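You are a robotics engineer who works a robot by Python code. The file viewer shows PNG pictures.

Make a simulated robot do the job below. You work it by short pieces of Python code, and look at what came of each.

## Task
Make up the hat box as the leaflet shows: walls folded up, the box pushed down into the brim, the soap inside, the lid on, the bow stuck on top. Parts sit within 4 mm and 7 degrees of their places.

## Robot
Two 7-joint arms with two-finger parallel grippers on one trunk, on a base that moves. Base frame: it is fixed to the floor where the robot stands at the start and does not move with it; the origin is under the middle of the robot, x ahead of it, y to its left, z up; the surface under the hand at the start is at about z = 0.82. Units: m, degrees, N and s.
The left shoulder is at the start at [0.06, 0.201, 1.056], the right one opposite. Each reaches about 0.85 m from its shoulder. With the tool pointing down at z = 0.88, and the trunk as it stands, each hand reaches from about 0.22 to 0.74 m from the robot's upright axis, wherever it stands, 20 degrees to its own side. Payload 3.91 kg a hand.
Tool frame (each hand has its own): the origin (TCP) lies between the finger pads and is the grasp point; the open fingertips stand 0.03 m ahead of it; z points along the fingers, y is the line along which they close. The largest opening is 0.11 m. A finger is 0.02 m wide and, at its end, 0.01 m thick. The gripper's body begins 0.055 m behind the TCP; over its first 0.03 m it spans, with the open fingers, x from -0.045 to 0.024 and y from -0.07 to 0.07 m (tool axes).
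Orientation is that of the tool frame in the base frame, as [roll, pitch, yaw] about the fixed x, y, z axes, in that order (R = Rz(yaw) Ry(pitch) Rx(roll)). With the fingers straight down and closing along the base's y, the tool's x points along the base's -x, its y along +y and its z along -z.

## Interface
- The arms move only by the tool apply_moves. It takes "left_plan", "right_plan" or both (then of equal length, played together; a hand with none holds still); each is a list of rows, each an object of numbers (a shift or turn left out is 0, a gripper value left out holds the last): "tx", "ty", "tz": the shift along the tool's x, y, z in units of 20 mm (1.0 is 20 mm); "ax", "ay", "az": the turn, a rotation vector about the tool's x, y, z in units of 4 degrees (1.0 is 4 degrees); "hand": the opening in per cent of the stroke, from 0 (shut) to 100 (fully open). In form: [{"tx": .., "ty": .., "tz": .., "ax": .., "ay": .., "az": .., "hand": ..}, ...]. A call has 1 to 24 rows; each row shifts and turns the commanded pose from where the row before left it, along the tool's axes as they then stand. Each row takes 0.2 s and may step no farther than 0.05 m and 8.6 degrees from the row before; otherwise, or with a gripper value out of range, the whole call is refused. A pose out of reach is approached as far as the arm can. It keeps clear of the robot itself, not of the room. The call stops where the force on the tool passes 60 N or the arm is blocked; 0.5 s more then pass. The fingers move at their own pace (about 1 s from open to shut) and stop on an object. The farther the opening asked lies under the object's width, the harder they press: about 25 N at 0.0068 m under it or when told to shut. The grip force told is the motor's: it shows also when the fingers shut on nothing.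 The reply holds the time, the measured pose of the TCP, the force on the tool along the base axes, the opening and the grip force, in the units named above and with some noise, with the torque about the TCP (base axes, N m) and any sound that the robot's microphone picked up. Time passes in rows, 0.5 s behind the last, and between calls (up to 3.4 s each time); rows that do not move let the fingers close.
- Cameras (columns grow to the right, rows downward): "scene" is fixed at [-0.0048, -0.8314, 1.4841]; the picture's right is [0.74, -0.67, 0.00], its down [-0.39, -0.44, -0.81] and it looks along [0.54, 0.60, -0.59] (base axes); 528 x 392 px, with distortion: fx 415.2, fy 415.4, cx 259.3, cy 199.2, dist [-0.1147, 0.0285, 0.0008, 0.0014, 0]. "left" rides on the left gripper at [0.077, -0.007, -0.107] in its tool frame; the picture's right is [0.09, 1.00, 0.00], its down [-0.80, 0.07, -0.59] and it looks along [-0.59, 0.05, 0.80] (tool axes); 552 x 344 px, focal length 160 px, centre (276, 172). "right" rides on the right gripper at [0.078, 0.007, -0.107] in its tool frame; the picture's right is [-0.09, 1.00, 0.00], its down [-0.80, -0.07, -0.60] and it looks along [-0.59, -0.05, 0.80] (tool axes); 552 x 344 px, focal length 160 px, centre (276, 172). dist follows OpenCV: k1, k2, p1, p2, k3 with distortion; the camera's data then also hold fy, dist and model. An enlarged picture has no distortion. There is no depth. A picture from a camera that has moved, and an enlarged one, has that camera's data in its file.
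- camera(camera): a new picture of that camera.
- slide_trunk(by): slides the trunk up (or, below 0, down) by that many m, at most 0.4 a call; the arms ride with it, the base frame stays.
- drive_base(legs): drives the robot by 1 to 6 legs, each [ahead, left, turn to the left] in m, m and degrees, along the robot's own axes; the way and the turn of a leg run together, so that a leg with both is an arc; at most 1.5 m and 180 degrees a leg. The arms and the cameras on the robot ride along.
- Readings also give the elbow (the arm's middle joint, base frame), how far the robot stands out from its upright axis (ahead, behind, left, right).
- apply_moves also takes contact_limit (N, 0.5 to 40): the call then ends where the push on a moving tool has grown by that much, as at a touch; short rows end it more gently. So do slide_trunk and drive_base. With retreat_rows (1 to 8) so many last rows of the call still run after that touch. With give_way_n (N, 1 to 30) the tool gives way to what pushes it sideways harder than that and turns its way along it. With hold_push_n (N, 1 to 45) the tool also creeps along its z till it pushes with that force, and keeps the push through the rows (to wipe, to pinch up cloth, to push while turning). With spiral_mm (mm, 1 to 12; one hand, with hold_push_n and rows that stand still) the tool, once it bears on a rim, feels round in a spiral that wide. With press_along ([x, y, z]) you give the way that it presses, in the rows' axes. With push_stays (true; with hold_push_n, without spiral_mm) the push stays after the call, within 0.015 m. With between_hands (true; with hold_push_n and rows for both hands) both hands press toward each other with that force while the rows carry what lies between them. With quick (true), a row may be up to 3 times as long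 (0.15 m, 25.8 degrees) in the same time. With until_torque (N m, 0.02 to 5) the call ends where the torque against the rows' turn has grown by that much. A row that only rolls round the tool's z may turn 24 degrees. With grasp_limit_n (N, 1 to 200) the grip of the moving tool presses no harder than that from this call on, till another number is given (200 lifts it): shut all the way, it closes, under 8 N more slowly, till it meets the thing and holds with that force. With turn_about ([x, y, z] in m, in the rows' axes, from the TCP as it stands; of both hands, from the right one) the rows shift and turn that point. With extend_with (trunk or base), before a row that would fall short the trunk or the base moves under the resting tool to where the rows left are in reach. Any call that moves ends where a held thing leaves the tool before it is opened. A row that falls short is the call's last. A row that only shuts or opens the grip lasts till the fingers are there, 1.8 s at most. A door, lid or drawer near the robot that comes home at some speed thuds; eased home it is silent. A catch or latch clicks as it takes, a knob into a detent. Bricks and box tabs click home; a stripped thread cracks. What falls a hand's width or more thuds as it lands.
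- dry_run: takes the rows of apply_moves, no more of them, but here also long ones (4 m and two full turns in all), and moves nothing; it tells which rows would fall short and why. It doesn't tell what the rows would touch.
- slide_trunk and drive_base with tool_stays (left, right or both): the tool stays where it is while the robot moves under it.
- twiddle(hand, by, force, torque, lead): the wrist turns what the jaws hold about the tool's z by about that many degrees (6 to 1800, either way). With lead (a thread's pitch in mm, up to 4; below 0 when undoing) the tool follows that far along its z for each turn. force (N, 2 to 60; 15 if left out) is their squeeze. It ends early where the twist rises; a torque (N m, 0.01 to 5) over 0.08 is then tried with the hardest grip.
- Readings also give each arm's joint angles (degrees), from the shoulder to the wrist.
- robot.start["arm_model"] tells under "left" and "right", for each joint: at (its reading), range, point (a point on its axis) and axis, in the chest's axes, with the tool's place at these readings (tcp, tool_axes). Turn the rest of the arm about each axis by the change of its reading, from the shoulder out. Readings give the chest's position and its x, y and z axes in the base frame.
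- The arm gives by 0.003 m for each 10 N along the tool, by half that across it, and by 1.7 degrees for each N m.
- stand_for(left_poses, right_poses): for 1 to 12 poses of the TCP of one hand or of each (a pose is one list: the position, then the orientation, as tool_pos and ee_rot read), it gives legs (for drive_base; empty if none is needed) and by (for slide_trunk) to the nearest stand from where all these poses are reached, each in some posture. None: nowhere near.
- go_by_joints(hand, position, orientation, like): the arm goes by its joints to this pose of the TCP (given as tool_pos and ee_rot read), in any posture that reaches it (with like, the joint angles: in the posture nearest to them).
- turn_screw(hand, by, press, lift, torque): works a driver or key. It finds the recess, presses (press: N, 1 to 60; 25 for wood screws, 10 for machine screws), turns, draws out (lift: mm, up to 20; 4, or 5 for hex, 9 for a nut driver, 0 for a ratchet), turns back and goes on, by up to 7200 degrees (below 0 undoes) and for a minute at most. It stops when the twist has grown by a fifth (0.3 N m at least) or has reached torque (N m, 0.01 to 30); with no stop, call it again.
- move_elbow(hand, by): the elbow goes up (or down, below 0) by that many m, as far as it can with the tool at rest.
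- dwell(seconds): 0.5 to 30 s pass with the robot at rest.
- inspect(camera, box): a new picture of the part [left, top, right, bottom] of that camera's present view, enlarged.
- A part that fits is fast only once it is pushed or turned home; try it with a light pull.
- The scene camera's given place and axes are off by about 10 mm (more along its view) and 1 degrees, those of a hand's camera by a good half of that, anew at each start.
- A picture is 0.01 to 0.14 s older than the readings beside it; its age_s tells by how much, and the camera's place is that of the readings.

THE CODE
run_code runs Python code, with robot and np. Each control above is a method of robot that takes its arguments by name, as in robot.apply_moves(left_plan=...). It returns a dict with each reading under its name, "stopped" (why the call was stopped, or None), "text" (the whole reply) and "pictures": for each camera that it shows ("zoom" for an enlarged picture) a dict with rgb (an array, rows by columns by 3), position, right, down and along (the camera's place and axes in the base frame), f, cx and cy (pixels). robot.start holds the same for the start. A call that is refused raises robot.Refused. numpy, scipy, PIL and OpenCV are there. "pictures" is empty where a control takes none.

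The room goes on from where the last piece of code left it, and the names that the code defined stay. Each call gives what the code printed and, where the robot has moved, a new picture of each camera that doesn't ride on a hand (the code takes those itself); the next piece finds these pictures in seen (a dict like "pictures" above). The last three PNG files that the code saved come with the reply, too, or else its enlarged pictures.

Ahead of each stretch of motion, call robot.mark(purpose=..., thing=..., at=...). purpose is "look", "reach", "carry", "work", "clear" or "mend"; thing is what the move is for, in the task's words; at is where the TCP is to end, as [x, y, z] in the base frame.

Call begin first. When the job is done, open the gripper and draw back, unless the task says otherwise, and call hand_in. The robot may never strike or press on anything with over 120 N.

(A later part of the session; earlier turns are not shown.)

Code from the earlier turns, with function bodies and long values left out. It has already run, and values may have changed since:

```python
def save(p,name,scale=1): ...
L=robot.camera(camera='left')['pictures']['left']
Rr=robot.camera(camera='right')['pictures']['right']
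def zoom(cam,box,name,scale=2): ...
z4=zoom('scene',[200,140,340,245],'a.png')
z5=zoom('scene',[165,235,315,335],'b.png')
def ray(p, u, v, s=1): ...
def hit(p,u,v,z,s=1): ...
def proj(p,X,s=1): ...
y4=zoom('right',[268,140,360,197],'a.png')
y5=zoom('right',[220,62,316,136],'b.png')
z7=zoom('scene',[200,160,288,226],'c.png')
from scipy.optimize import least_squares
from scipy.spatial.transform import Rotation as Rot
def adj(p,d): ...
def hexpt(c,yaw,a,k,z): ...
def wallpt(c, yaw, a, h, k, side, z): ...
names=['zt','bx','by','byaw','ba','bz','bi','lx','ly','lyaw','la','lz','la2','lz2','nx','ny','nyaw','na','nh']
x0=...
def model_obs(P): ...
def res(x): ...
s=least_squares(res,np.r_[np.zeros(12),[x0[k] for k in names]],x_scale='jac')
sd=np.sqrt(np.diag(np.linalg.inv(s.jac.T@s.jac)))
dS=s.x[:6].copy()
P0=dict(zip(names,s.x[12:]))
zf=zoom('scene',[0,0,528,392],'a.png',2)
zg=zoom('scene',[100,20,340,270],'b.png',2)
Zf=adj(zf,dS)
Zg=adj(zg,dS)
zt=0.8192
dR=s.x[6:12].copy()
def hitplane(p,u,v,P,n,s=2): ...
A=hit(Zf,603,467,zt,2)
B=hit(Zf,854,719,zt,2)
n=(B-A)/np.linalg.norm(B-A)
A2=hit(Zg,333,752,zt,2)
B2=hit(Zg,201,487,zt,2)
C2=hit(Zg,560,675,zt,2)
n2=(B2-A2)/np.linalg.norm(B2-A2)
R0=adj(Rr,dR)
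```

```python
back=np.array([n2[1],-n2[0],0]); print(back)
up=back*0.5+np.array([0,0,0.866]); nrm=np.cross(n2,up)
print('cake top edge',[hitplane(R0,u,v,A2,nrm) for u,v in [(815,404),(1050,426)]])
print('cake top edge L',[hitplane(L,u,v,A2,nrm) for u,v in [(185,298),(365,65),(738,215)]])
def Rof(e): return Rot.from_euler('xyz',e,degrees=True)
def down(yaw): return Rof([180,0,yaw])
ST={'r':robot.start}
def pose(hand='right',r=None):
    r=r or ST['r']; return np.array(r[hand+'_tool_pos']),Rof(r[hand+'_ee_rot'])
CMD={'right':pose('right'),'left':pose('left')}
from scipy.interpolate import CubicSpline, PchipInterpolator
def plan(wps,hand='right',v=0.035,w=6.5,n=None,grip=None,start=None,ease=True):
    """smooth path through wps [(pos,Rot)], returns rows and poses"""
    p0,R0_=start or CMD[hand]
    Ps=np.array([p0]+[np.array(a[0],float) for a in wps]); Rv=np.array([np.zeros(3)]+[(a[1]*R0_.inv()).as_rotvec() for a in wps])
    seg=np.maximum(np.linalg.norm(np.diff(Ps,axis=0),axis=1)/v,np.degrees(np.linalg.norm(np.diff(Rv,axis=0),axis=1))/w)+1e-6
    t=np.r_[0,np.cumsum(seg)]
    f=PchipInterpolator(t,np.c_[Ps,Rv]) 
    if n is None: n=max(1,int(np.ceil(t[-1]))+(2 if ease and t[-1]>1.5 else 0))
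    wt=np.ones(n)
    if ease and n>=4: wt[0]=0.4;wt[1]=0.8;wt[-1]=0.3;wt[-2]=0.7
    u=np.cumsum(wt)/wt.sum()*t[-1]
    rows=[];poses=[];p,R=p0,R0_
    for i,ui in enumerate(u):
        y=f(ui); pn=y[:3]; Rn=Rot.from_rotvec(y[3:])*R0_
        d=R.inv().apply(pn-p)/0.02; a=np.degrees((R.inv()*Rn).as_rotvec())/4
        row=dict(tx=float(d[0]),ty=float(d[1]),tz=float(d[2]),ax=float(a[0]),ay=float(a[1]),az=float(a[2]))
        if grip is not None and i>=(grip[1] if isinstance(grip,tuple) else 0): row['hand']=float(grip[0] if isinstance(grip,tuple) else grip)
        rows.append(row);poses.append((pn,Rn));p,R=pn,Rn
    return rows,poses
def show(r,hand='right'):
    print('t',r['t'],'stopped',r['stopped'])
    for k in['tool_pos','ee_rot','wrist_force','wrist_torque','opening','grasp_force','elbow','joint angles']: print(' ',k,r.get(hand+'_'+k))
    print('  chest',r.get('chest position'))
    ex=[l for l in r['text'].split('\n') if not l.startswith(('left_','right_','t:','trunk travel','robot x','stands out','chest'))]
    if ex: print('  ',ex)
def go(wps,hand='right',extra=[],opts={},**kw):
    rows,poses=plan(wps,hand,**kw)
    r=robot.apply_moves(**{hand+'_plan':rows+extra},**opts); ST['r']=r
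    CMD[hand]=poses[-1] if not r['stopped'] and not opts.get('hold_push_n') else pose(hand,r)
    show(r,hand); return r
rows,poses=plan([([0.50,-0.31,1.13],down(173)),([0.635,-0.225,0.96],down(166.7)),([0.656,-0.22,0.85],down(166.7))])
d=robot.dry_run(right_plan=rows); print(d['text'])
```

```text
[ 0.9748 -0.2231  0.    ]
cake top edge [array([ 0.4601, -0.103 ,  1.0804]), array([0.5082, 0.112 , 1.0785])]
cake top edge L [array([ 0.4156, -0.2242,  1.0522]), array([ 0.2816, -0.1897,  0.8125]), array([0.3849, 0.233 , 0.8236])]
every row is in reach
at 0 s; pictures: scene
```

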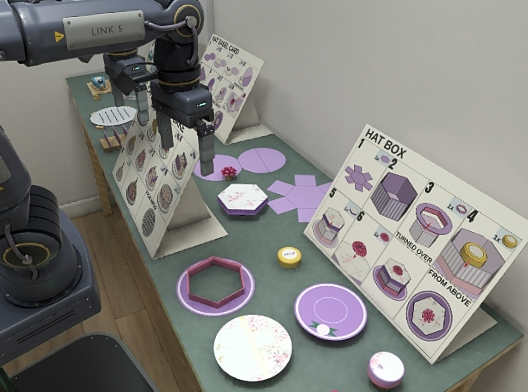

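```python
AM=robot.start['arm_model']
def fk(q,hand='right',chest=np.array([0.0011,-0.0013,1.0555])):
    m=AM[hand]; R=np.eye(3); t=np.zeros(3); pts=[]
    for i in range(7):
        p=np.array(m['point'][i]); a=np.array(m['axis'][i]); a=a/np.linalg.norm(a)
        pts.append(R@p+t+chest)
        Ri=Rot.from_rotvec(a*np.radians(q[i]-m['at'][i])).as_matrix()
        t=t+R@(p-Ri@p); R=R@Ri
    return np.array(pts),R@np.array(m['tcp'])+t+chest,R@np.array(m['tool_axes']).T
def ik(p,Rt,q0,hand='right',chest=np.array([0.0011,-0.0013,1.0555])):
    rg=np.array(AM[hand]['range'])
    def f(q):
        _,t,R=fk(q,hand,chest); return np.r_[(t-p)*1000,Rot.from_matrix(R@Rt.as_matrix().T).as_rotvec()*300,(q-q0)*0.01]
    o=least_squares(f,np.clip(q0,rg[:,0]+1e-3,rg[:,1]-1e-3),bounds=(rg[:,0],rg[:,1])); return o.x,np.linalg.norm(o.fun[:6])
cakeTop=np.array([0.434,-0.211,1.08])+np.linspace(0,0.42,43)[:,None]*n2
cakeSide=A2+np.linspace(0,1,31)[:,None]*(cakeTop[0]-A2)
hatSide=A+np.linspace(0,1,31)[:,None]*(np.array([0.753,-0.374,1.08])-A)
OBS=np.r_[cakeTop,cakeSide,hatSide]
def segd(a,b,P):
    u=np.clip((P-a)@(b-a)/((b-a)@(b-a)),0,1); return np.linalg.norm(a+u[:,None]*(b-a)-P,axis=1).min()
def clear(q,chest,hand='right'):
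    pts,t,R=fk(q,hand,chest)
    return dict(upper=round(segd(pts[1],pts[3],OBS),3),fore=round(segd(pts[3],pts[5],OBS),3),hand=round(segd(pts[5],t,OBS),3),elbow=pts[3].round(3))
for dz in(0,0.09):
    ch=np.array([0.0011,-0.0013,1.0555+dz]); q=np.array(AM['right']['at'])
    for nm,p,yaw in[('mid',[0.5,-0.31,1.13],173),('net',[0.656,-0.22,0.85],166.7),('brim',[0.27,-0.37,0.875],206.5),('brimc',[0.346,-0.331,0.85],176.5),('lid',[0.535,-0.17,0.88],166.7),('bow',[0.626,-0.027,0.87],180)]:
        q,e=ik(np.array(p),down(yaw),q,chest=ch); print(dz,nm,q.round(0),round(e,1),clear(q,ch))
```

```text
0 mid [ 11.  23.  15.  70. -26.  89.  11.] 0.0 {'upper': np.float64(0.315), 'fore': np.float64(0.276), 'hand': np.float64(0.129), 'elbow': array([ 0.189, -0.332,  1.34 ])}
0 net [  5.  67.   9.  47. -31.  69.  24.] 0.0 {'upper': np.float64(0.126), 'fore': np.float64(0.075), 'hand': np.float64(0.129), 'elbow': array([ 0.37 , -0.273,  1.169])}
0 brim [ 37.  12.   2. 131. -36.  30. -32.] 0.0 {'upper': np.float64(0.315), 'fore': np.float64(0.22), 'hand': np.float64(0.192), 'elbow': array([ 0.117, -0.356,  1.351])}
0 brimc [ 17.  25.  -7. 122. -34.  29.  10.] 0.0 {'upper': np.float64(0.315), 'fore': np.float64(0.142), 'hand': np.float64(0.137), 'elbow': array([ 0.197, -0.347,  1.329])}
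0 lid [ -6.  47.  -2.  86. -24.  51.  34.] 0.0 {'upper': np.float64(0.237), 'fore': np.float64(0.066), 'hand': np.float64(0.089), 'elbow': array([ 0.307, -0.256,  1.28 ])}
0 bow [-16.  71.   3.  48. -23.  68.  27.] 0.0 {'upper': np.float64(0.134), 'fore': np.float64(0.062), 'hand': np.float64(0.146), 'elbow': array([ 0.367, -0.158,  1.19 ])}
0.09 mid [ 14.  26.  13.  82. -27.  74.  13.] 0.0 {'upper': np.float64(0.359), 'fore': np.float64(0.281), 'hand': np.float64(0.129), 'elbow': array([ 0.201, -0.339,  1.42 ])}
0.09 net [  7.  77.   7.  44. -31.  61.  23.] 0.0 {'upper': np.float64(0.145), 'fore': np.float64(0.095), 'hand': np.float64(0.129), 'elbow': array([ 0.386, -0.267,  1.205])}
0.09 brim [ 35.  31.  -6. 130. -63.  13.  -6.] 0.0 {'upper': np.float64(0.359), 'fore': np.float64(0.22), 'hand': np.float64(0.192), 'elbow': array([ 0.202, -0.396,  1.384])}
0.09 brimc [ 19.  42. -11. 120. -48.  14.  23.] 0.0 {'upper': np.float64(0.324), 'fore': np.float64(0.142), 'hand': np.float64(0.137), 'elbow': array([ 0.273, -0.357,  1.357])}
0.09 lid [ -1.  58.   0.  85. -31.  42.  39.] 0.0 {'upper': np.float64(0.251), 'fore': np.float64(0.076), 'hand': np.float64(0.089), 'elbow': array([ 0.346, -0.26 ,  1.316])}
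0.09 bow [-12.  80.   6.  47. -29.  62.  29.] 0.0 {'upper': np.float64(0.155), 'fore': np.float64(0.082), 'hand': np.float64(0.146), 'elbow': array([ 0.386, -0.16 ,  1.224])}
at 0 s; pictures: none, as the robot has not moved
```

```python
robot.mark(purpose='reach',thing='box blank (near wall)',at=[0.656,-0.22,0.85])
r=robot.slide_trunk(by=0.08); ST['r']=r; show(r)
CMD['right']=pose('right'); CMD['left']=pose('left')
V={}
def snap(name,boxes=(),cam='right',out=None):
    r=robot.camera(camera=cam); p=r['pictures'][cam]; ST['r']=r if cam+'_tool_pos' in r else ST['r']
    V[name]={'full':p,'pose':pose('right'),'z':[robot.inspect(camera=cam,box=list(b))['pictures']['zoom'] for b in boxes]}
    return V[name]
v=snap('v1',[(222,75,314,132),(250,120,342,177)])
r=go([([0.50,-0.305,1.15],down(173)),([0.625,-0.235,0.99],down(166.7))],grip=68)
v=snap('v2'); save(v['full'],'a.png',2)
```

```text
t 1.5 stopped None
  tool_pos [0.3238, -0.3059, 1.2327]
  ee_rot [180.0, -0.1, 180.0]
  wrist_force [-0.1, 0.4, 0.8]
  wrist_torque [0.0, 0.02, 0.0]
  opening 0.11
  grasp_force 0.1
  elbow [0.0126, -0.2991, 1.4558]
  joint angles [19.9, -8.7, 18.2, 100.9, -17.3, 87.0, -1.0]
  chest [0.0015, 0.0005, 1.1355]
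t 5.3 stopped None
  tool_pos [0.6242, -0.2333, 0.9931]
  ee_rot [179.9, -0.2, 167.0]
  wrist_force [0.2, 0.0, 0.3]
  wrist_torque [-0.03, 0.0, -0.01]
  opening 0.0751
  grasp_force 0.1
  elbow [0.3366, -0.3011, 1.3029]
  joint angles [7.3, 55.6, 14.0, 58.4, -33.6, 70.6, 26.3]
  chest [0.0018, -0.0007, 1.1367]
   ["right joints allow a turn about the tool's z of: [180.0, -210.0]"]
at 5 s; pictures: scene, a.png
```

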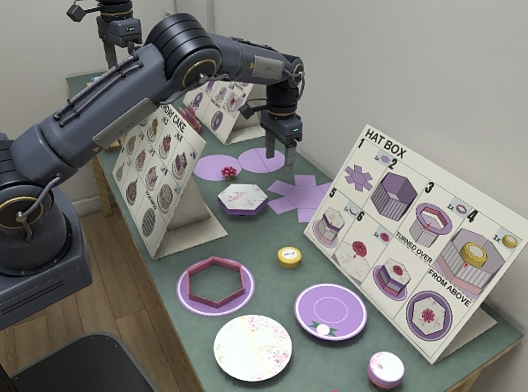

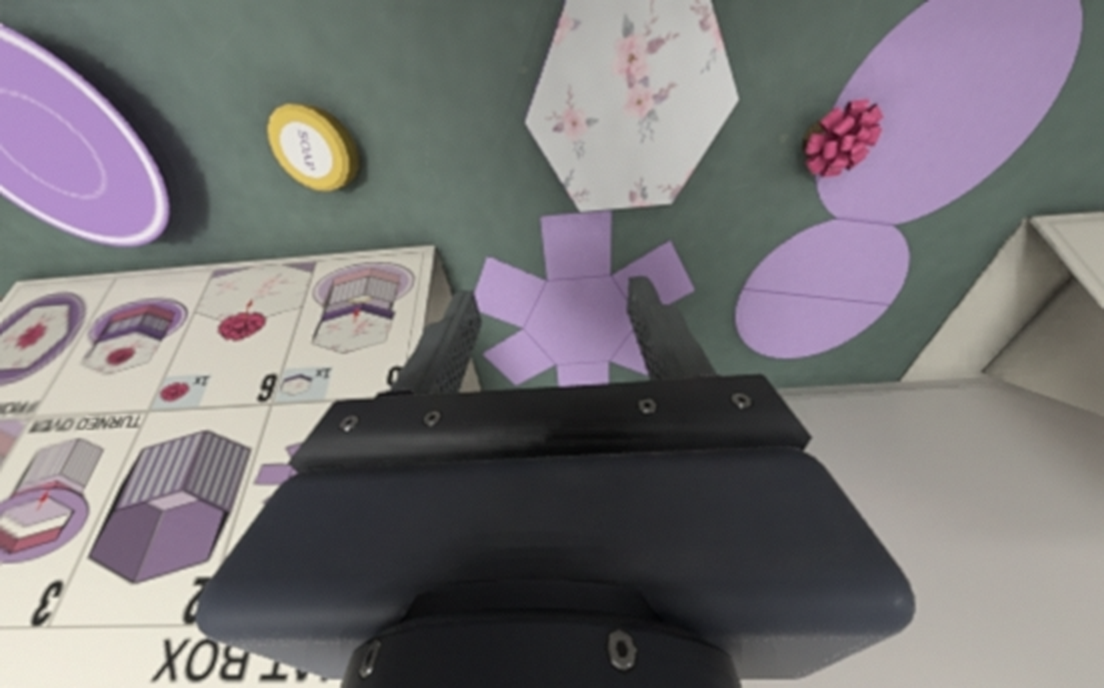

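```python
w1=zoom('right',[232,98,352,196],'a.png')
w2=zoom('right',[250,0,380,112],'b.png')
w3=zoom('right',[380,42,472,99],'c.png')
w4=robot.inspect(camera='right',box=[112,45,204,102])['pictures']['zoom']
for w in (w1,w2,w3,w4): print(w['position'],w['along'],w['f'],w['cx'],w['cy'])
print(V['v2']['pose'][0], V['v2']['full']['position'])
```

```text
[ 0.5516 -0.2092  1.1   ] [ 0.5623 -0.184  -0.8062] 561.5 219.8 259.8
[ 0.5516 -0.2092  1.1   ] [ 0.5623 -0.184  -0.8062] 491.3 156.2 528.3
[ 0.5516 -0.2092  1.1   ] [ 0.5623 -0.184  -0.8062] 959.8 -624.0 781.0
[ 0.5516 -0.2092  1.1   ] [ 0.5623 -0.184  -0.8062] 959.8 984.0 763.0
[ 0.6242 -0.2333  0.9931] [ 0.5516 -0.2092  1.1   ]
at 5 s; pictures: a.png, b.png, c.png
```

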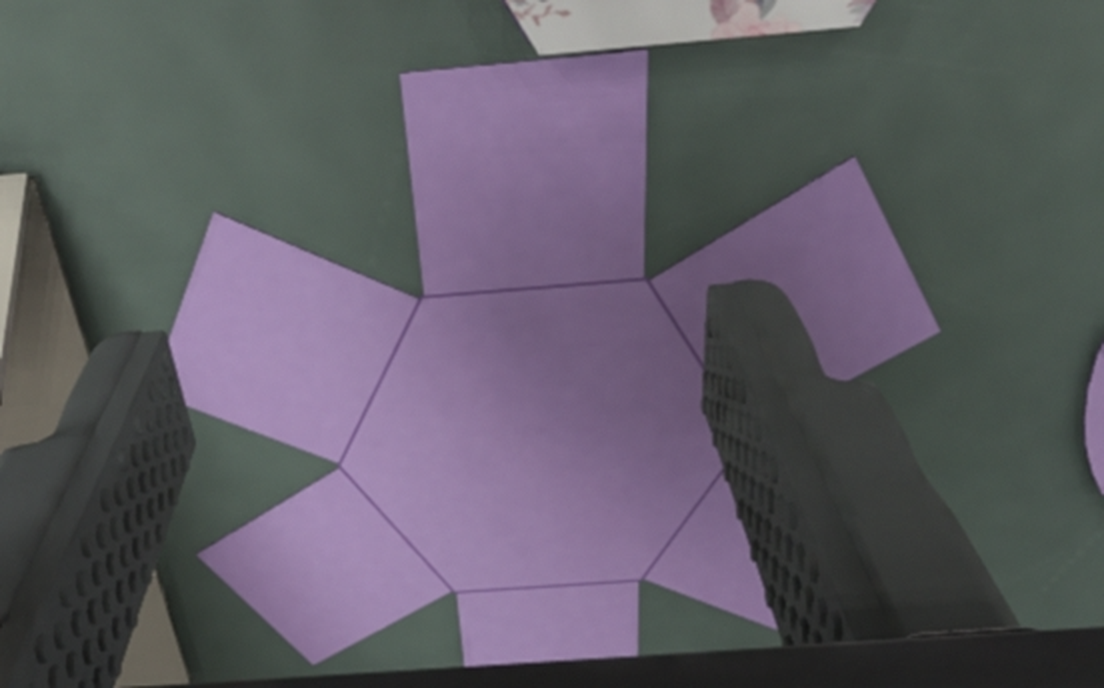

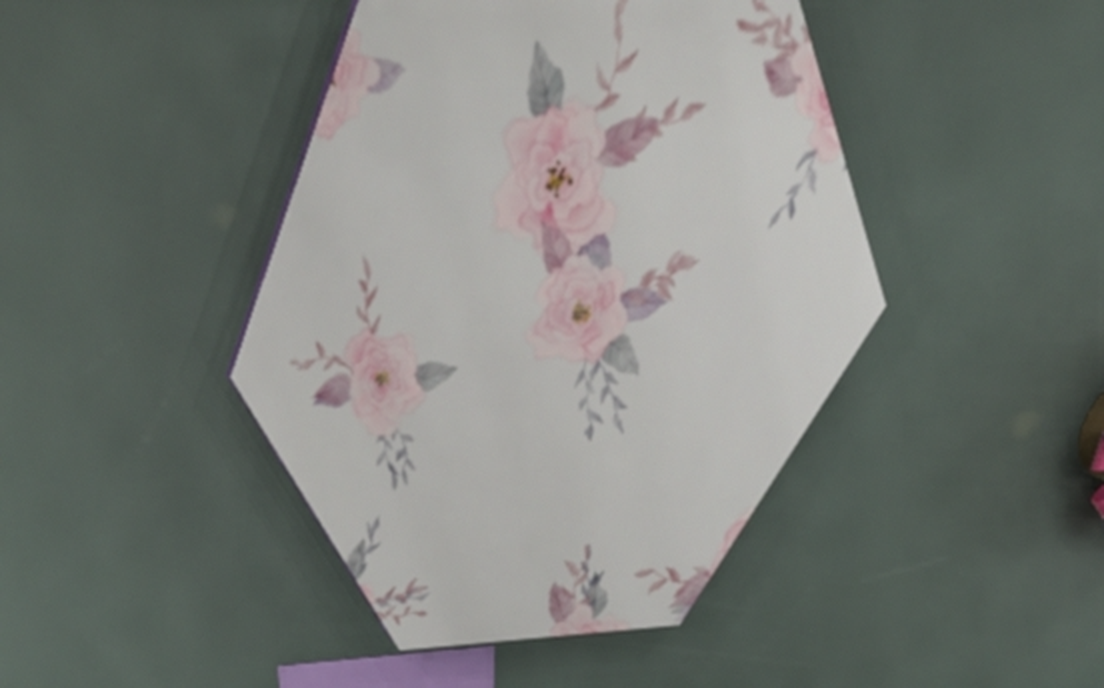

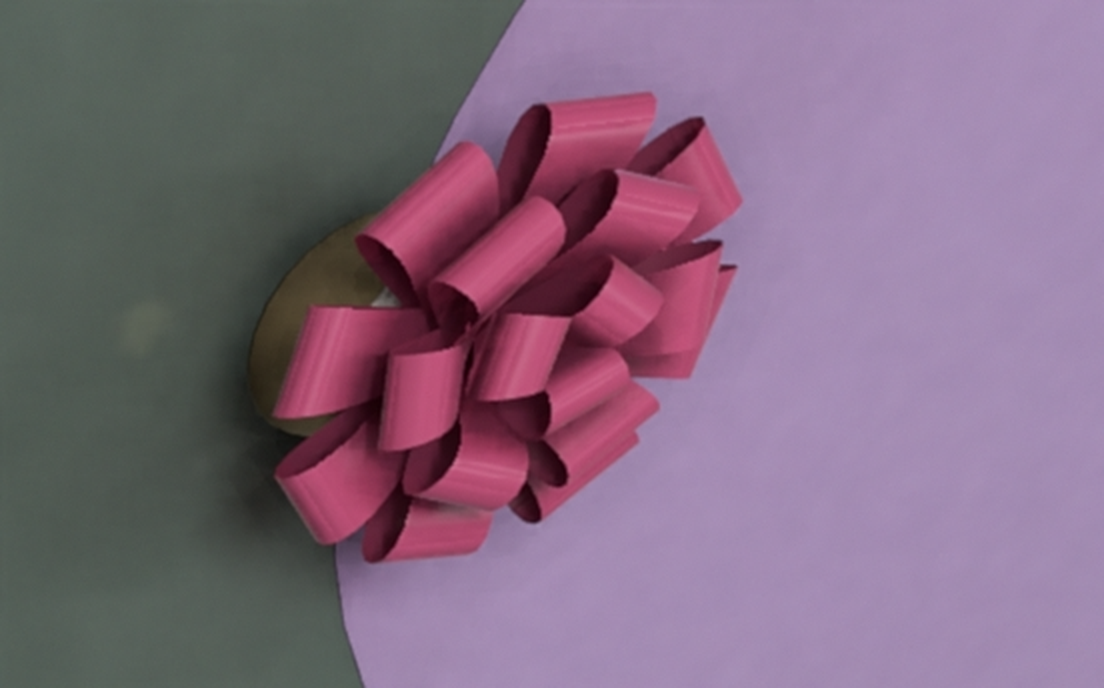

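```python
V['v0']={'pose':pose('right',robot.start),'full':Rr}
def hcam(p,vname,dT,dv=np.zeros(6)):
    tp,tR=V[vname]['pose']; Rm=tR.as_matrix()
    d=np.r_[Rm@dT[:3]+dv[:3],Rm@dT[3:]+dv[3:]]
    return adj(p,d)
def wallp(P,k,side,z):
    t=np.radians(P['nyaw']+60*k+30); nn=np.array([np.cos(t),np.sin(t),0]); tt=np.array([-np.sin(t),np.cos(t),0])
    return np.array([P['nx'],P['ny'],z])+nn*(P['na']*np.cos(np.pi/6)+P['nh'])+tt*P['nw']*(side-0.5)
wallpt=lambda c,yaw,a,h,k,side,z: wallp(dict(nx=c[0],ny=c[1],nyaw=yaw,na=a,nh=h,nw=CUR['nw']),k,side,z)
CUR={}
names2=names+['nw','fx','fz']; x02=dict(P0,nw=0.059,fx=0.008,fz=0.0295)
def obs2(P):
    CUR['nw']=P['nw']
    O=[('s' if c=='s' else 'v0',p,uv,X) for c,p,uv,X in model_obs(P)]
    n=(P['nx'],P['ny']);l=(P['lx'],P['ly']);zt=P['zt']+0.001
    for k,uv in[(3,(422,297)),(2,(648,279)),(4,(339,465)),(5,(455,592)),(0,(641,579))]: O.append(('v2',w1,uv,hexpt(n,P['nyaw'],P['na'],k,zt)))
    for k,sd_,uv in[(2,1,(400,74)),(2,0,(648,51)),(1,1,(856,157)),(1,0,(941,331)),(3,0,(214,212)),(4,0,(197,553)),(4,1,(313,665))]: O.append(('v2',w1,uv,wallp(P,k,sd_,zt)))
    for k,uv in[(4,(231,377)),(5,(400,650)),(0,(680,625)),(1,(887,305))]: O.append(('v2',w2,uv,hexpt(l,P['lyaw'],P['la'],k,P['lz'])))
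    return O
FING=[('v2',w1,0.0751,[(1,-1,(166,332)),(-1,-1,(196,441)),(1,1,(708,286)),(-1,1,(701,405))])]
def fit(obsf,nm,x0,views,prior=lambda P:[]):
    def res(x):
        nv=len(views); P=dict(zip(nm,x[12+6*nv:])); out=[]
        dv={v:x[12+6*i:18+6*i] for i,v in enumerate(views)}
        for c,p,uv,X in obsf(P):
            q=adj(p,x[:6]) if c=='s' else hcam(p,c,x[6:12],dv[c]); out+=list((proj(q,X,2)-uv)/1.2)
        for c,p,op,lst in FING:
            q=hcam(p,c,x[6:12]); tp,tR=V[c]['pose']
            for sx,sy,uv in lst: out+=list((proj(q,tp+tR.apply([sx*P['fx'],sy*op/2,P['fz']]),2)-uv)/4)
        out+=list(x[:3]/0.01)+list(x[3:6]/0.015)+list(x[6:9]/0.004)+list(x[9:12]/0.008)+[(P['zt']-0.82)/0.005,(P['fx']-0.009)/0.002,(P['fz']-0.0295)/0.001]+prior(P)
        for v in views: out+=list(dv[v][:3]/0.0008)+list(dv[v][3:]/0.002)
        return np.array(out)
    s=least_squares(res,np.r_[dS,np.zeros(6+6*len(views)),[x0[k] for k in nm]],x_scale='jac')
    sd=np.sqrt(np.diag(np.linalg.inv(s.jac.T@s.jac))); k0=12+6*len(views)
    print('dS',s.x[:6],'\ndT',s.x[6:12],sd[6:12]); 
    for i,v in enumerate(views): print(v,s.x[12+6*i:18+6*i])
    print(', '.join(f'{k}={v:.4f}({e:.4f})' for k,v,e in zip(nm,s.x[k0:],sd[k0:])))
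    print('rms',np.sqrt(np.mean(s.fun**2)),'max',np.abs(s.fun).max(),np.abs(s.fun).argmax(),len(s.fun))
    return s.x[:6],s.x[6:12],dict(zip(nm,s.x[k0:])),{v:s.x[12+6*i:18+6*i] for i,v in enumerate(views)},s
dS,dT,P1,DV,s2=fit(obs2,names2,x02,['v0','v2'])
print(np.round(s2.fun[-80:],1))
```

```text
dS [ 0.0065 -0.0114 -0.0068  0.0026 -0.0131 -0.0041] 
dT [ 0.0017  0.0024 -0.0051  0.0119 -0.0051  0.0095] [0.0007 0.0005 0.0013 0.0025 0.0023 0.0036]
v0 [ 0.     -0.0003 -0.0003 -0.0003  0.0013 -0.0009]
v2 [-0.0001  0.0004  0.0004 -0.0006 -0.0014 -0.0001]
zt=0.8175(0.0019), bx=0.3472(0.0010), by=-0.3327(0.0010), byaw=-3.8115(0.2128), ba=0.0678(0.0003), bz=0.8401(0.0019), bi=0.0637(0.0003), lx=0.5678(0.0011), ly=-0.1636(0.0009), lyaw=16.4146(0.2099), la=0.0656(0.0002), lz=0.8590(0.0018), la2=0.0678(0.0003), lz2=0.8431(0.0018), nx=0.7369(0.0015), ny=-0.2401(0.0012), nyaw=16.5016(0.2132), na=0.0621(0.0003), nh=0.0599(0.0003), nw=0.0605(0.0003), fx=0.0093(0.0003), fz=0.0297(0.0010)
rms 0.5878373672943045 max 1.81746953286833 5 159
[-0.   0.3 -0.4  0.7 -0.9 -0.5  0.  -0.1  0.3 -0.1 -0.7 -0.3  0.2 -0.2
  0.2 -0.7  0.1  0.1  0.3 -0.5 -0.   0.2  0.9  0.3 -0.4  0.2 -0.4 -0.7
 -0.3 -0.2  0.4  0.3 -0.2 -0.1  0.9  0.6 -0.5  0.2  0.1  0.4 -0.   0.3
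 -0.5 -0.1 -0.1 -0.1  0.2  0.   0.6 -0.2 -0.1  0.3 -0.5  0.7 -1.1 -0.7
  0.2 -0.9 -0.3  0.4  0.6 -1.3  1.5 -0.6  1.2 -0.5  0.1  0.2  0.  -0.4
 -0.3 -0.2  0.6 -0.4 -0.1  0.5  0.5 -0.3 -0.7 -0. ]
at 5 s; pictures: none, as the robot has not moved
```

```python
def sync(hand='right'): CMD[hand]=pose(hand)
sync()
yw=P1['nyaw']+150; nn=np.array([np.cos(np.radians(yw)),np.sin(np.radians(yw)),0])
G=np.array([P1['nx'],P1['ny'],0])+0.081*nn; print(G,yw)
r=go([(G+[-0.004,0,0.91],down(yw)),(G+[0,0,0.858],down(yw))],v=0.03)
v=snap('v3'); save(v['full'],'a.png',2)
w5=zoom('right',[170,70,400,200],'b.png')
```

```text
[ 0.6582 -0.2212  0.    ] 166.50163929403408
t 7.4 stopped None
  tool_pos [0.6602, -0.2211, 0.8593]
  ee_rot [-179.9, 0.1, 166.4]
  wrist_force [0.1, 0.0, -0.2]
  wrist_torque [-0.01, -0.04, 0.02]
  opening 0.0751
  grasp_force 0.1
  elbow [0.3823, -0.2752, 1.2052]
  joint angles [8.0, 74.5, 10.7, 45.0, -34.6, 63.0, 25.0]
  chest [0.002, -0.0006, 1.1367]
   ["right joints allow a turn about the tool's z of: [160.0, -200.0]"]
at 7 s; pictures: scene, a.png, b.png
```

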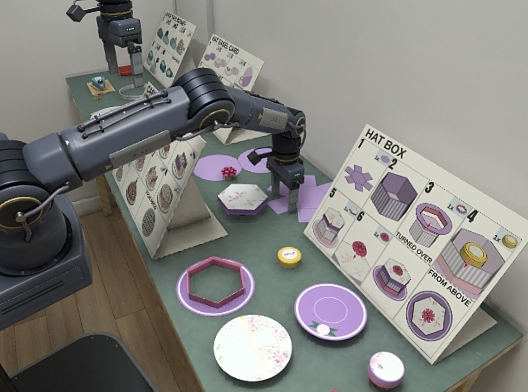

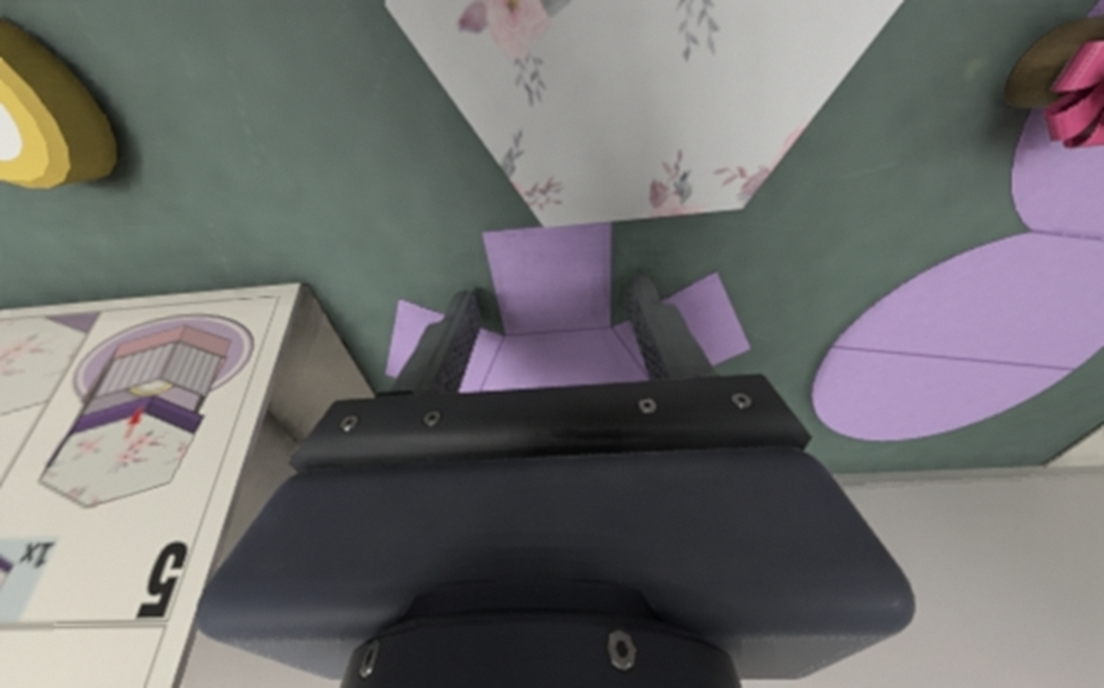

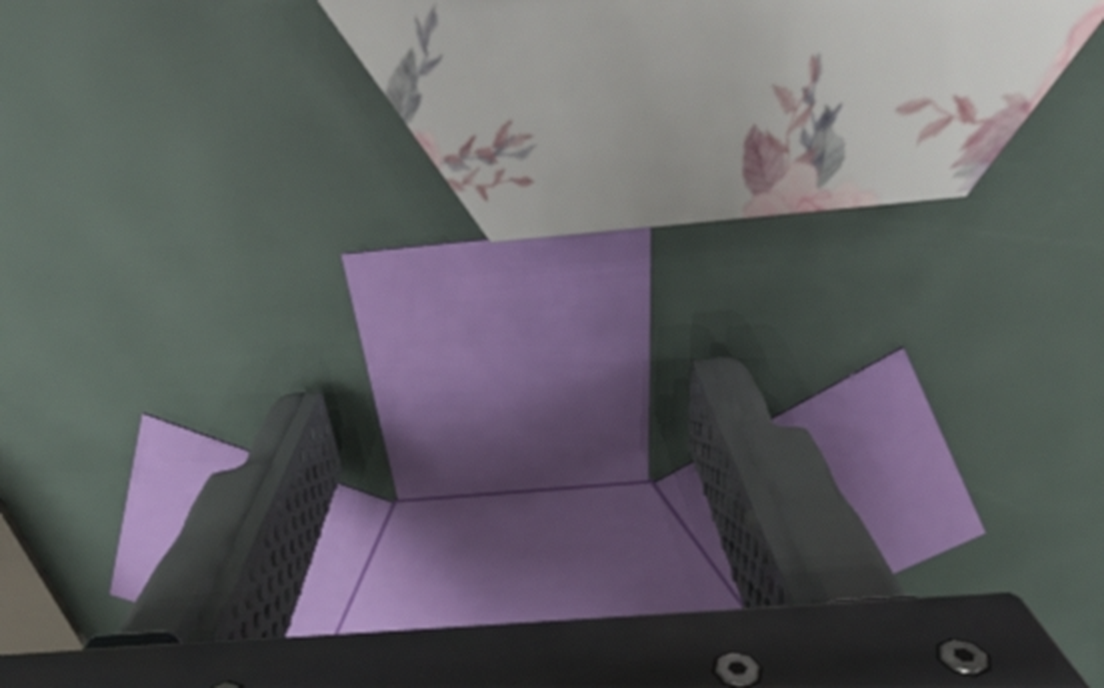

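```python
def obs3(P):
    O=obs2(P); n=(P['nx'],P['ny']);l=(P['lx'],P['ly']);zt=P['zt']+0.001
    for k,uv in[(3,(395,500)),(2,(652,481))]: O.append(('v3',w5,uv,hexpt(n,P['nyaw'],P['na'],k,zt)))
    for k,sd_,uv in[(2,1,(342,254)),(1,1,(904,348)),(1,0,(985,533)),(3,0,(143,413)),(3,1,(110,594))]: O.append(('v3',w5,uv,wallp(P,k,sd_,zt)))
    for k,uv in[(5,(491,241)),(0,(967,196))]: O.append(('v3',w5,uv,hexpt(l,P['lyaw'],P['la'],k,P['lz'])))
    return O
dS,dT,P1,DV,s2=fit(obs3,names2,P1,['v0','v2','v3'])
r=robot.camera(camera='right'); print(r.keys()); print(r['text'])
print(r['pictures']['right']['position'],V['v3']['full']['position'])
```

```text
dS [ 0.0064 -0.0116 -0.0068  0.0027 -0.0131 -0.0041] 
dT [ 0.0017  0.0023 -0.0051  0.0112 -0.0053  0.0093] [0.0007 0.0005 0.0013 0.002  0.0021 0.0032]
v0 [ 0.     -0.0003 -0.0003 -0.0005  0.0014 -0.001 ]
v2 [-0.0001  0.0005  0.0003 -0.0006 -0.0015 -0.0001]
v3 [ 0.     -0.0001  0.0001  0.0002 -0.0001  0.0002]
zt=0.8174(0.0016), bx=0.3472(0.0009), by=-0.3326(0.0010), byaw=-3.8095(0.1946), ba=0.0678(0.0002), bz=0.8400(0.0016), bi=0.0637(0.0003), lx=0.5679(0.0009), ly=-0.1634(0.0007), lyaw=16.4038(0.1895), la=0.0656(0.0002), lz=0.8589(0.0015), la2=0.0679(0.0002), lz2=0.8430(0.0015), nx=0.7371(0.0011), ny=-0.2399(0.0008), nyaw=16.5066(0.1935), na=0.0622(0.0002), nh=0.0599(0.0002), nw=0.0605(0.0003), fx=0.0093(0.0003), fz=0.0296(0.0010)
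rms 0.5569527276243248 max 1.8223678700831178 5 183
dict_keys(['stopped', 'text', 'taken', 'pictures'])
taken
[ 0.5855 -0.1962  0.9654] [ 0.5855 -0.1962  0.9654]
at 7 s; pictures: none, as the robot has not moved
```

```python
rows=[dict(tz=0.2,hand=61),dict(tz=0.2)]+[dict(tz=0.06)]*8
r=robot.apply_moves(right_plan=rows,contact_limit=4); ST['r']=r; sync(); show(r)
w6=zoom('right',[220,110,340,185],'b.png')
```

```text
t 8.8 stopped stopped in row 5 (right hand): the force on the tool changed by as much as was asked; the commanded pose now lies on the row's line, as far along as the tool got
  tool_pos [0.66, -0.2228, 0.8501]
  ee_rot [180.0, 0.1, 166.4]
  wrist_force [-0.5, -1.0, 1.5]
  wrist_torque [0.02, 0.03, 0.0]
  opening 0.0668
  grasp_force 0.2
  elbow [0.3851, -0.2749, 1.199]
  joint angles [8.3, 75.7, 10.6, 44.1, -34.5, 62.7, 24.6]
  chest [0.0019, -0.0006, 1.1367]
   ["right joints allow a turn about the tool's z of: [160.0, -200.0]", "stopped in row 5 (right hand): the force on the tool changed by as much as was asked; the commanded pose now lies on the row's line, as far along as the tool got"]
at 9 s; pictures: scene, b.png
```

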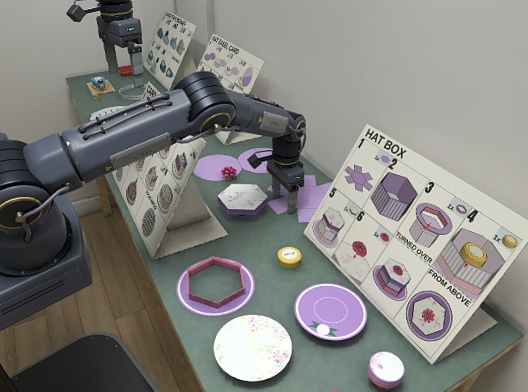

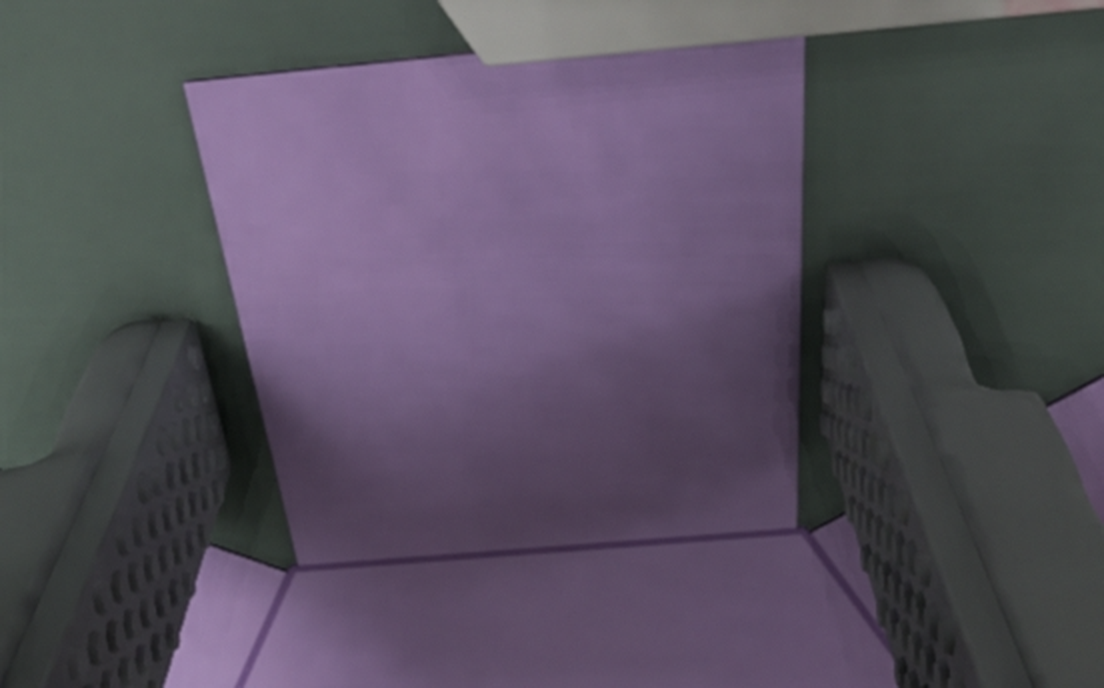

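```python
r=robot.apply_moves(right_plan=[dict(),dict(),dict(hand=0),dict(),dict()],hold_push_n=6,grasp_limit_n=12); ST['r']=r; sync(); show(r)
w6=zoom('right',[220,110,340,185],'b.png')
z8=zoom('scene',[255,160,343,226],'a.png')
```

```text
t 10.7 stopped None
  tool_pos [0.6603, -0.2232, 0.8501]
  ee_rot [180.0, 0.2, 166.5]
  wrist_force [-1.0, -1.1, 7.9]
  wrist_torque [0.13, 0.1, 0.06]
  opening 0.0595
  grasp_force 12.0
  elbow [0.3825, -0.2741, 1.1964]
  joint angles [8.3, 75.8, 10.5, 43.9, -34.5, 62.6, 24.5]
  chest [0.0013, -0.0005, 1.1368]
   ["right joints allow a turn about the tool's z of: [160.0, -200.0]"]
at 11 s; pictures: scene, b.png, a.png
```

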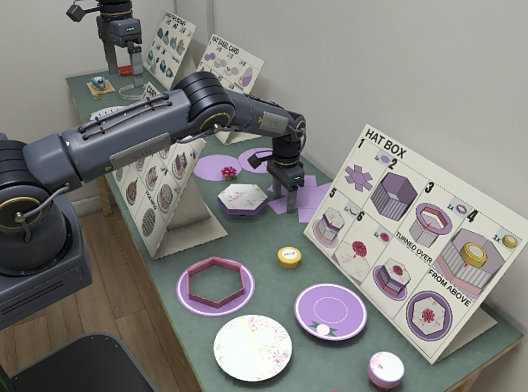

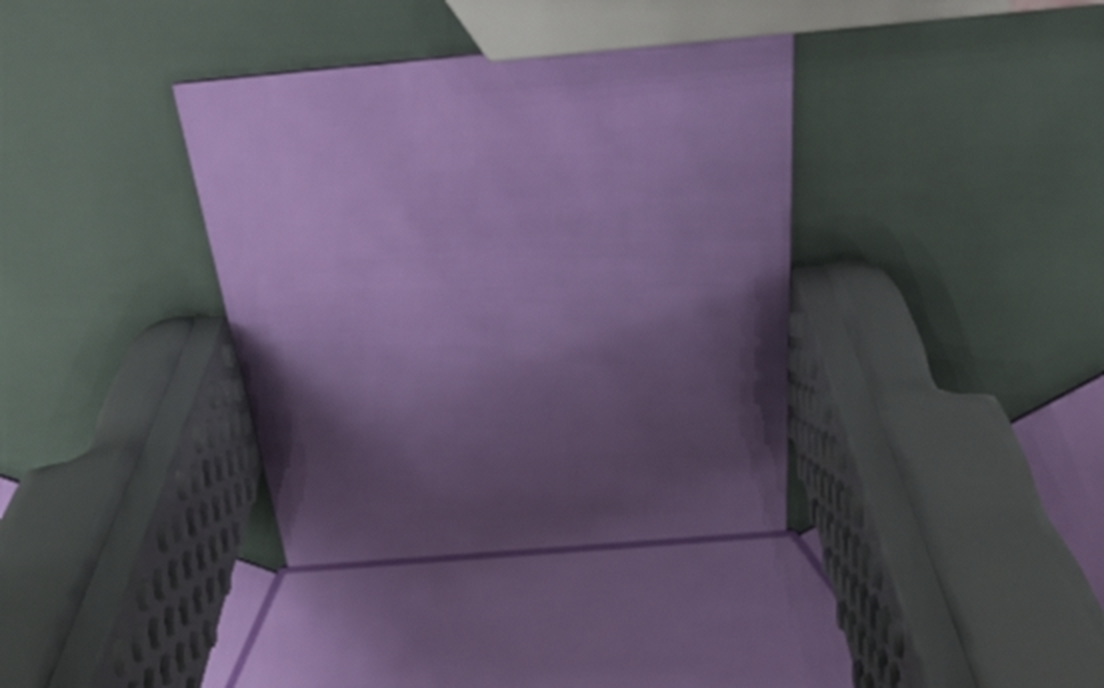

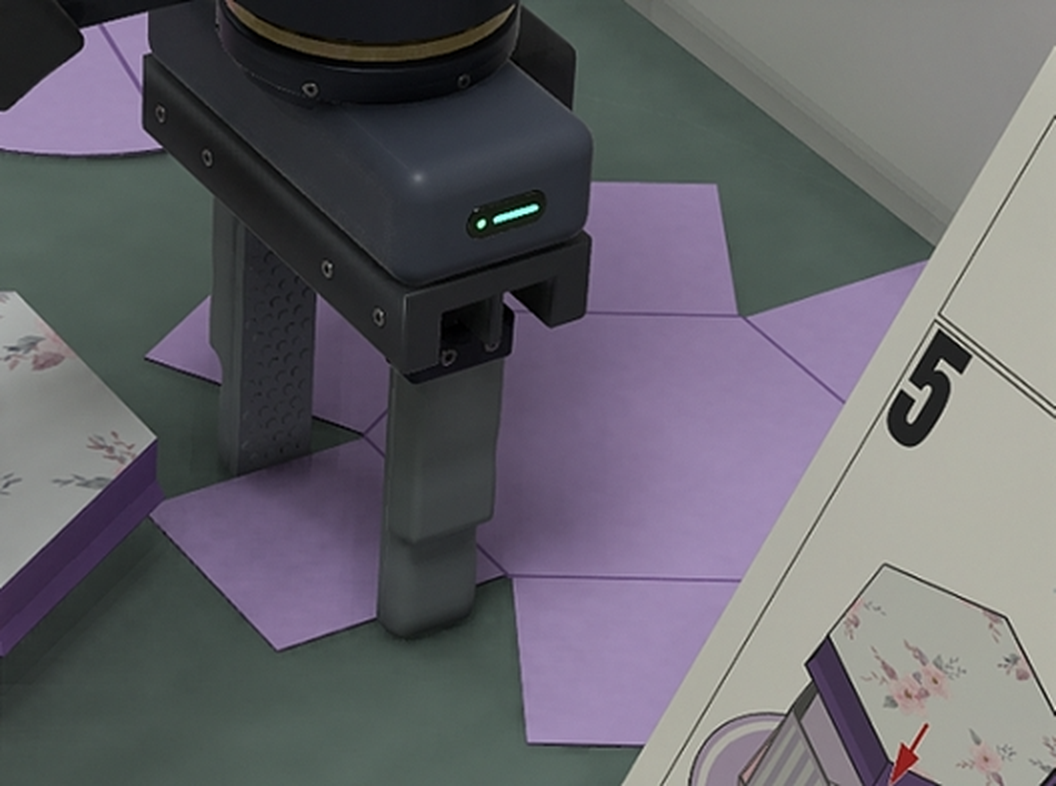

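```python
robot.mark(purpose='carry',thing='box blank, to the brim',at=[0.277,-0.367,0.873])
r=robot.apply_moves(right_plan=[dict(tz=-0.1),dict(tz=-0.15),dict(tz=-0.25),dict(tz=-0.35),dict(tz=-0.35),dict(tz=-0.2)]); ST['r']=r; sync(); show(r)
w6=zoom('right',[190,95,370,207],'b.png')
z8=zoom('scene',[245,150,353,230],'a.png')
```

```text
t 12.2 stopped None
  tool_pos [0.6609, -0.2209, 0.8757]
  ee_rot [180.0, 0.2, 166.5]
  wrist_force [-0.1, 0.1, 0.3]
  wrist_torque [-0.05, 0.01, 0.01]
  opening 0.0595
  grasp_force 12.0
  elbow [0.3812, -0.2763, 1.2168]
  joint angles [7.5, 72.8, 10.6, 45.3, -33.9, 64.4, 24.6]
  chest [0.0019, -0.0006, 1.1367]
   ["right joints allow a turn about the tool's z of: [160.0, -200.0]"]
at 12 s; pictures: scene, b.png, a.png
```

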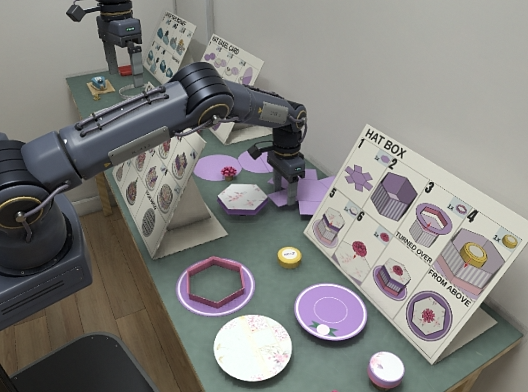

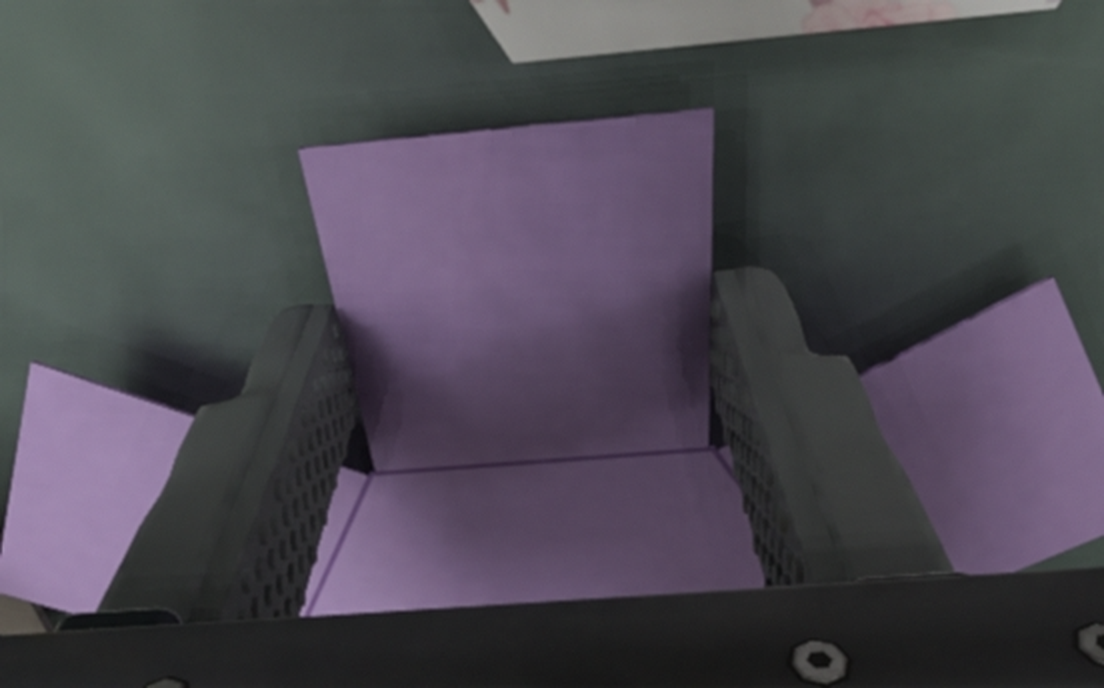

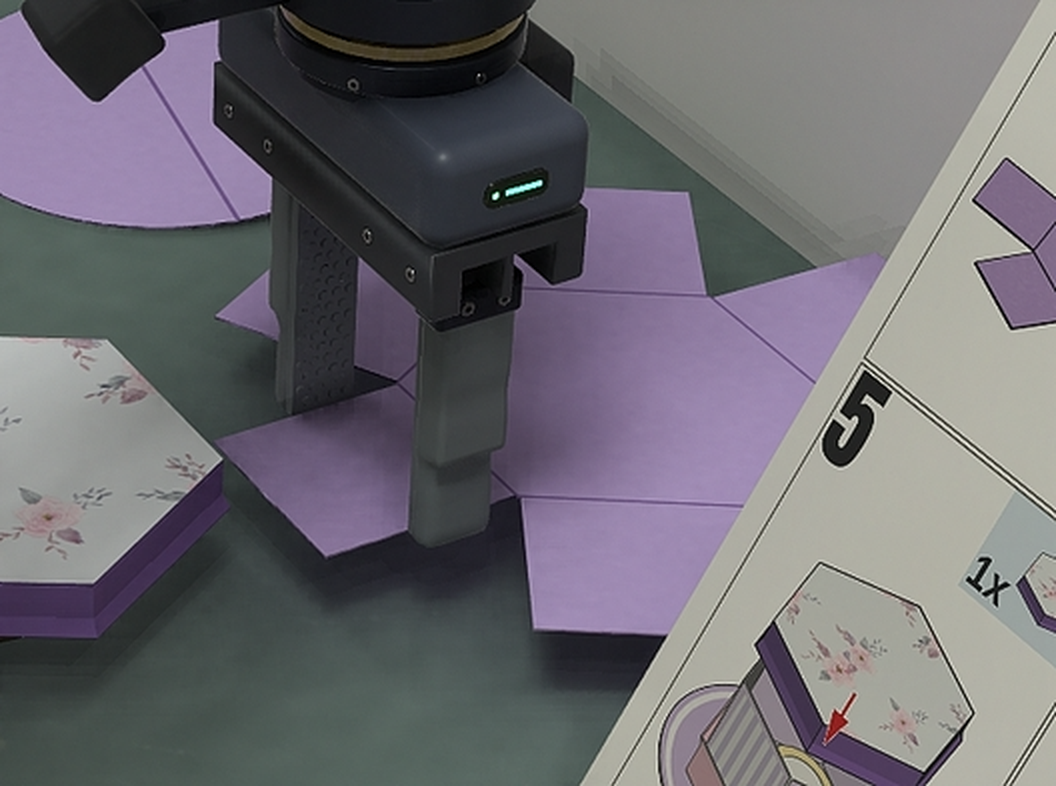

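```python
Z=adj(z8,dS)
def height(p,uv,xy):
    o,d=ray(p,*uv,2); t=((np.array(xy[:2])-o[:2])@d[:2])/(d[:2]@d[:2]); X=o+t*d; return X[2].round(4),np.linalg.norm(X[:2]-xy[:2]).round(4)
P=P1;n=(P['nx'],P['ny'])
for nm,uv,X in[('c0',(712,296),hexpt(n,P['nyaw'],P['na'],0,0)),('c3',(518,496),hexpt(n,P['nyaw'],P['na'],3,0)),('c2',(401,381),hexpt(n,P['nyaw'],P['na'],2,0)),('w0',(688,191),wallp(P,0,0,0)),('w5',(880,254),wallp(P,5,1,0)),('w2',(327,557),wallp(P,2,1,0)),('w3',(533,630),wallp(P,3,0,0)),('w1',(215,317),wallp(P,1,1,0))]:
    print(nm,height(Z,uv,X))
```

```text
c0 (np.float64(0.8398), np.float64(0.0022))
c3 (np.float64(0.8433), np.float64(0.0015))
c2 (np.float64(0.8439), np.float64(0.0026))
w0 (np.float64(0.8392), np.float64(0.0014))
w5 (np.float64(0.8372), np.float64(0.003))
w2 (np.float64(0.8431), np.float64(0.0016))
w3 (np.float64(0.8435), np.float64(0.0012))
w1 (np.float64(0.8442), np.float64(0.0015))
at 12 s; pictures: none, as the robot has not moved
```

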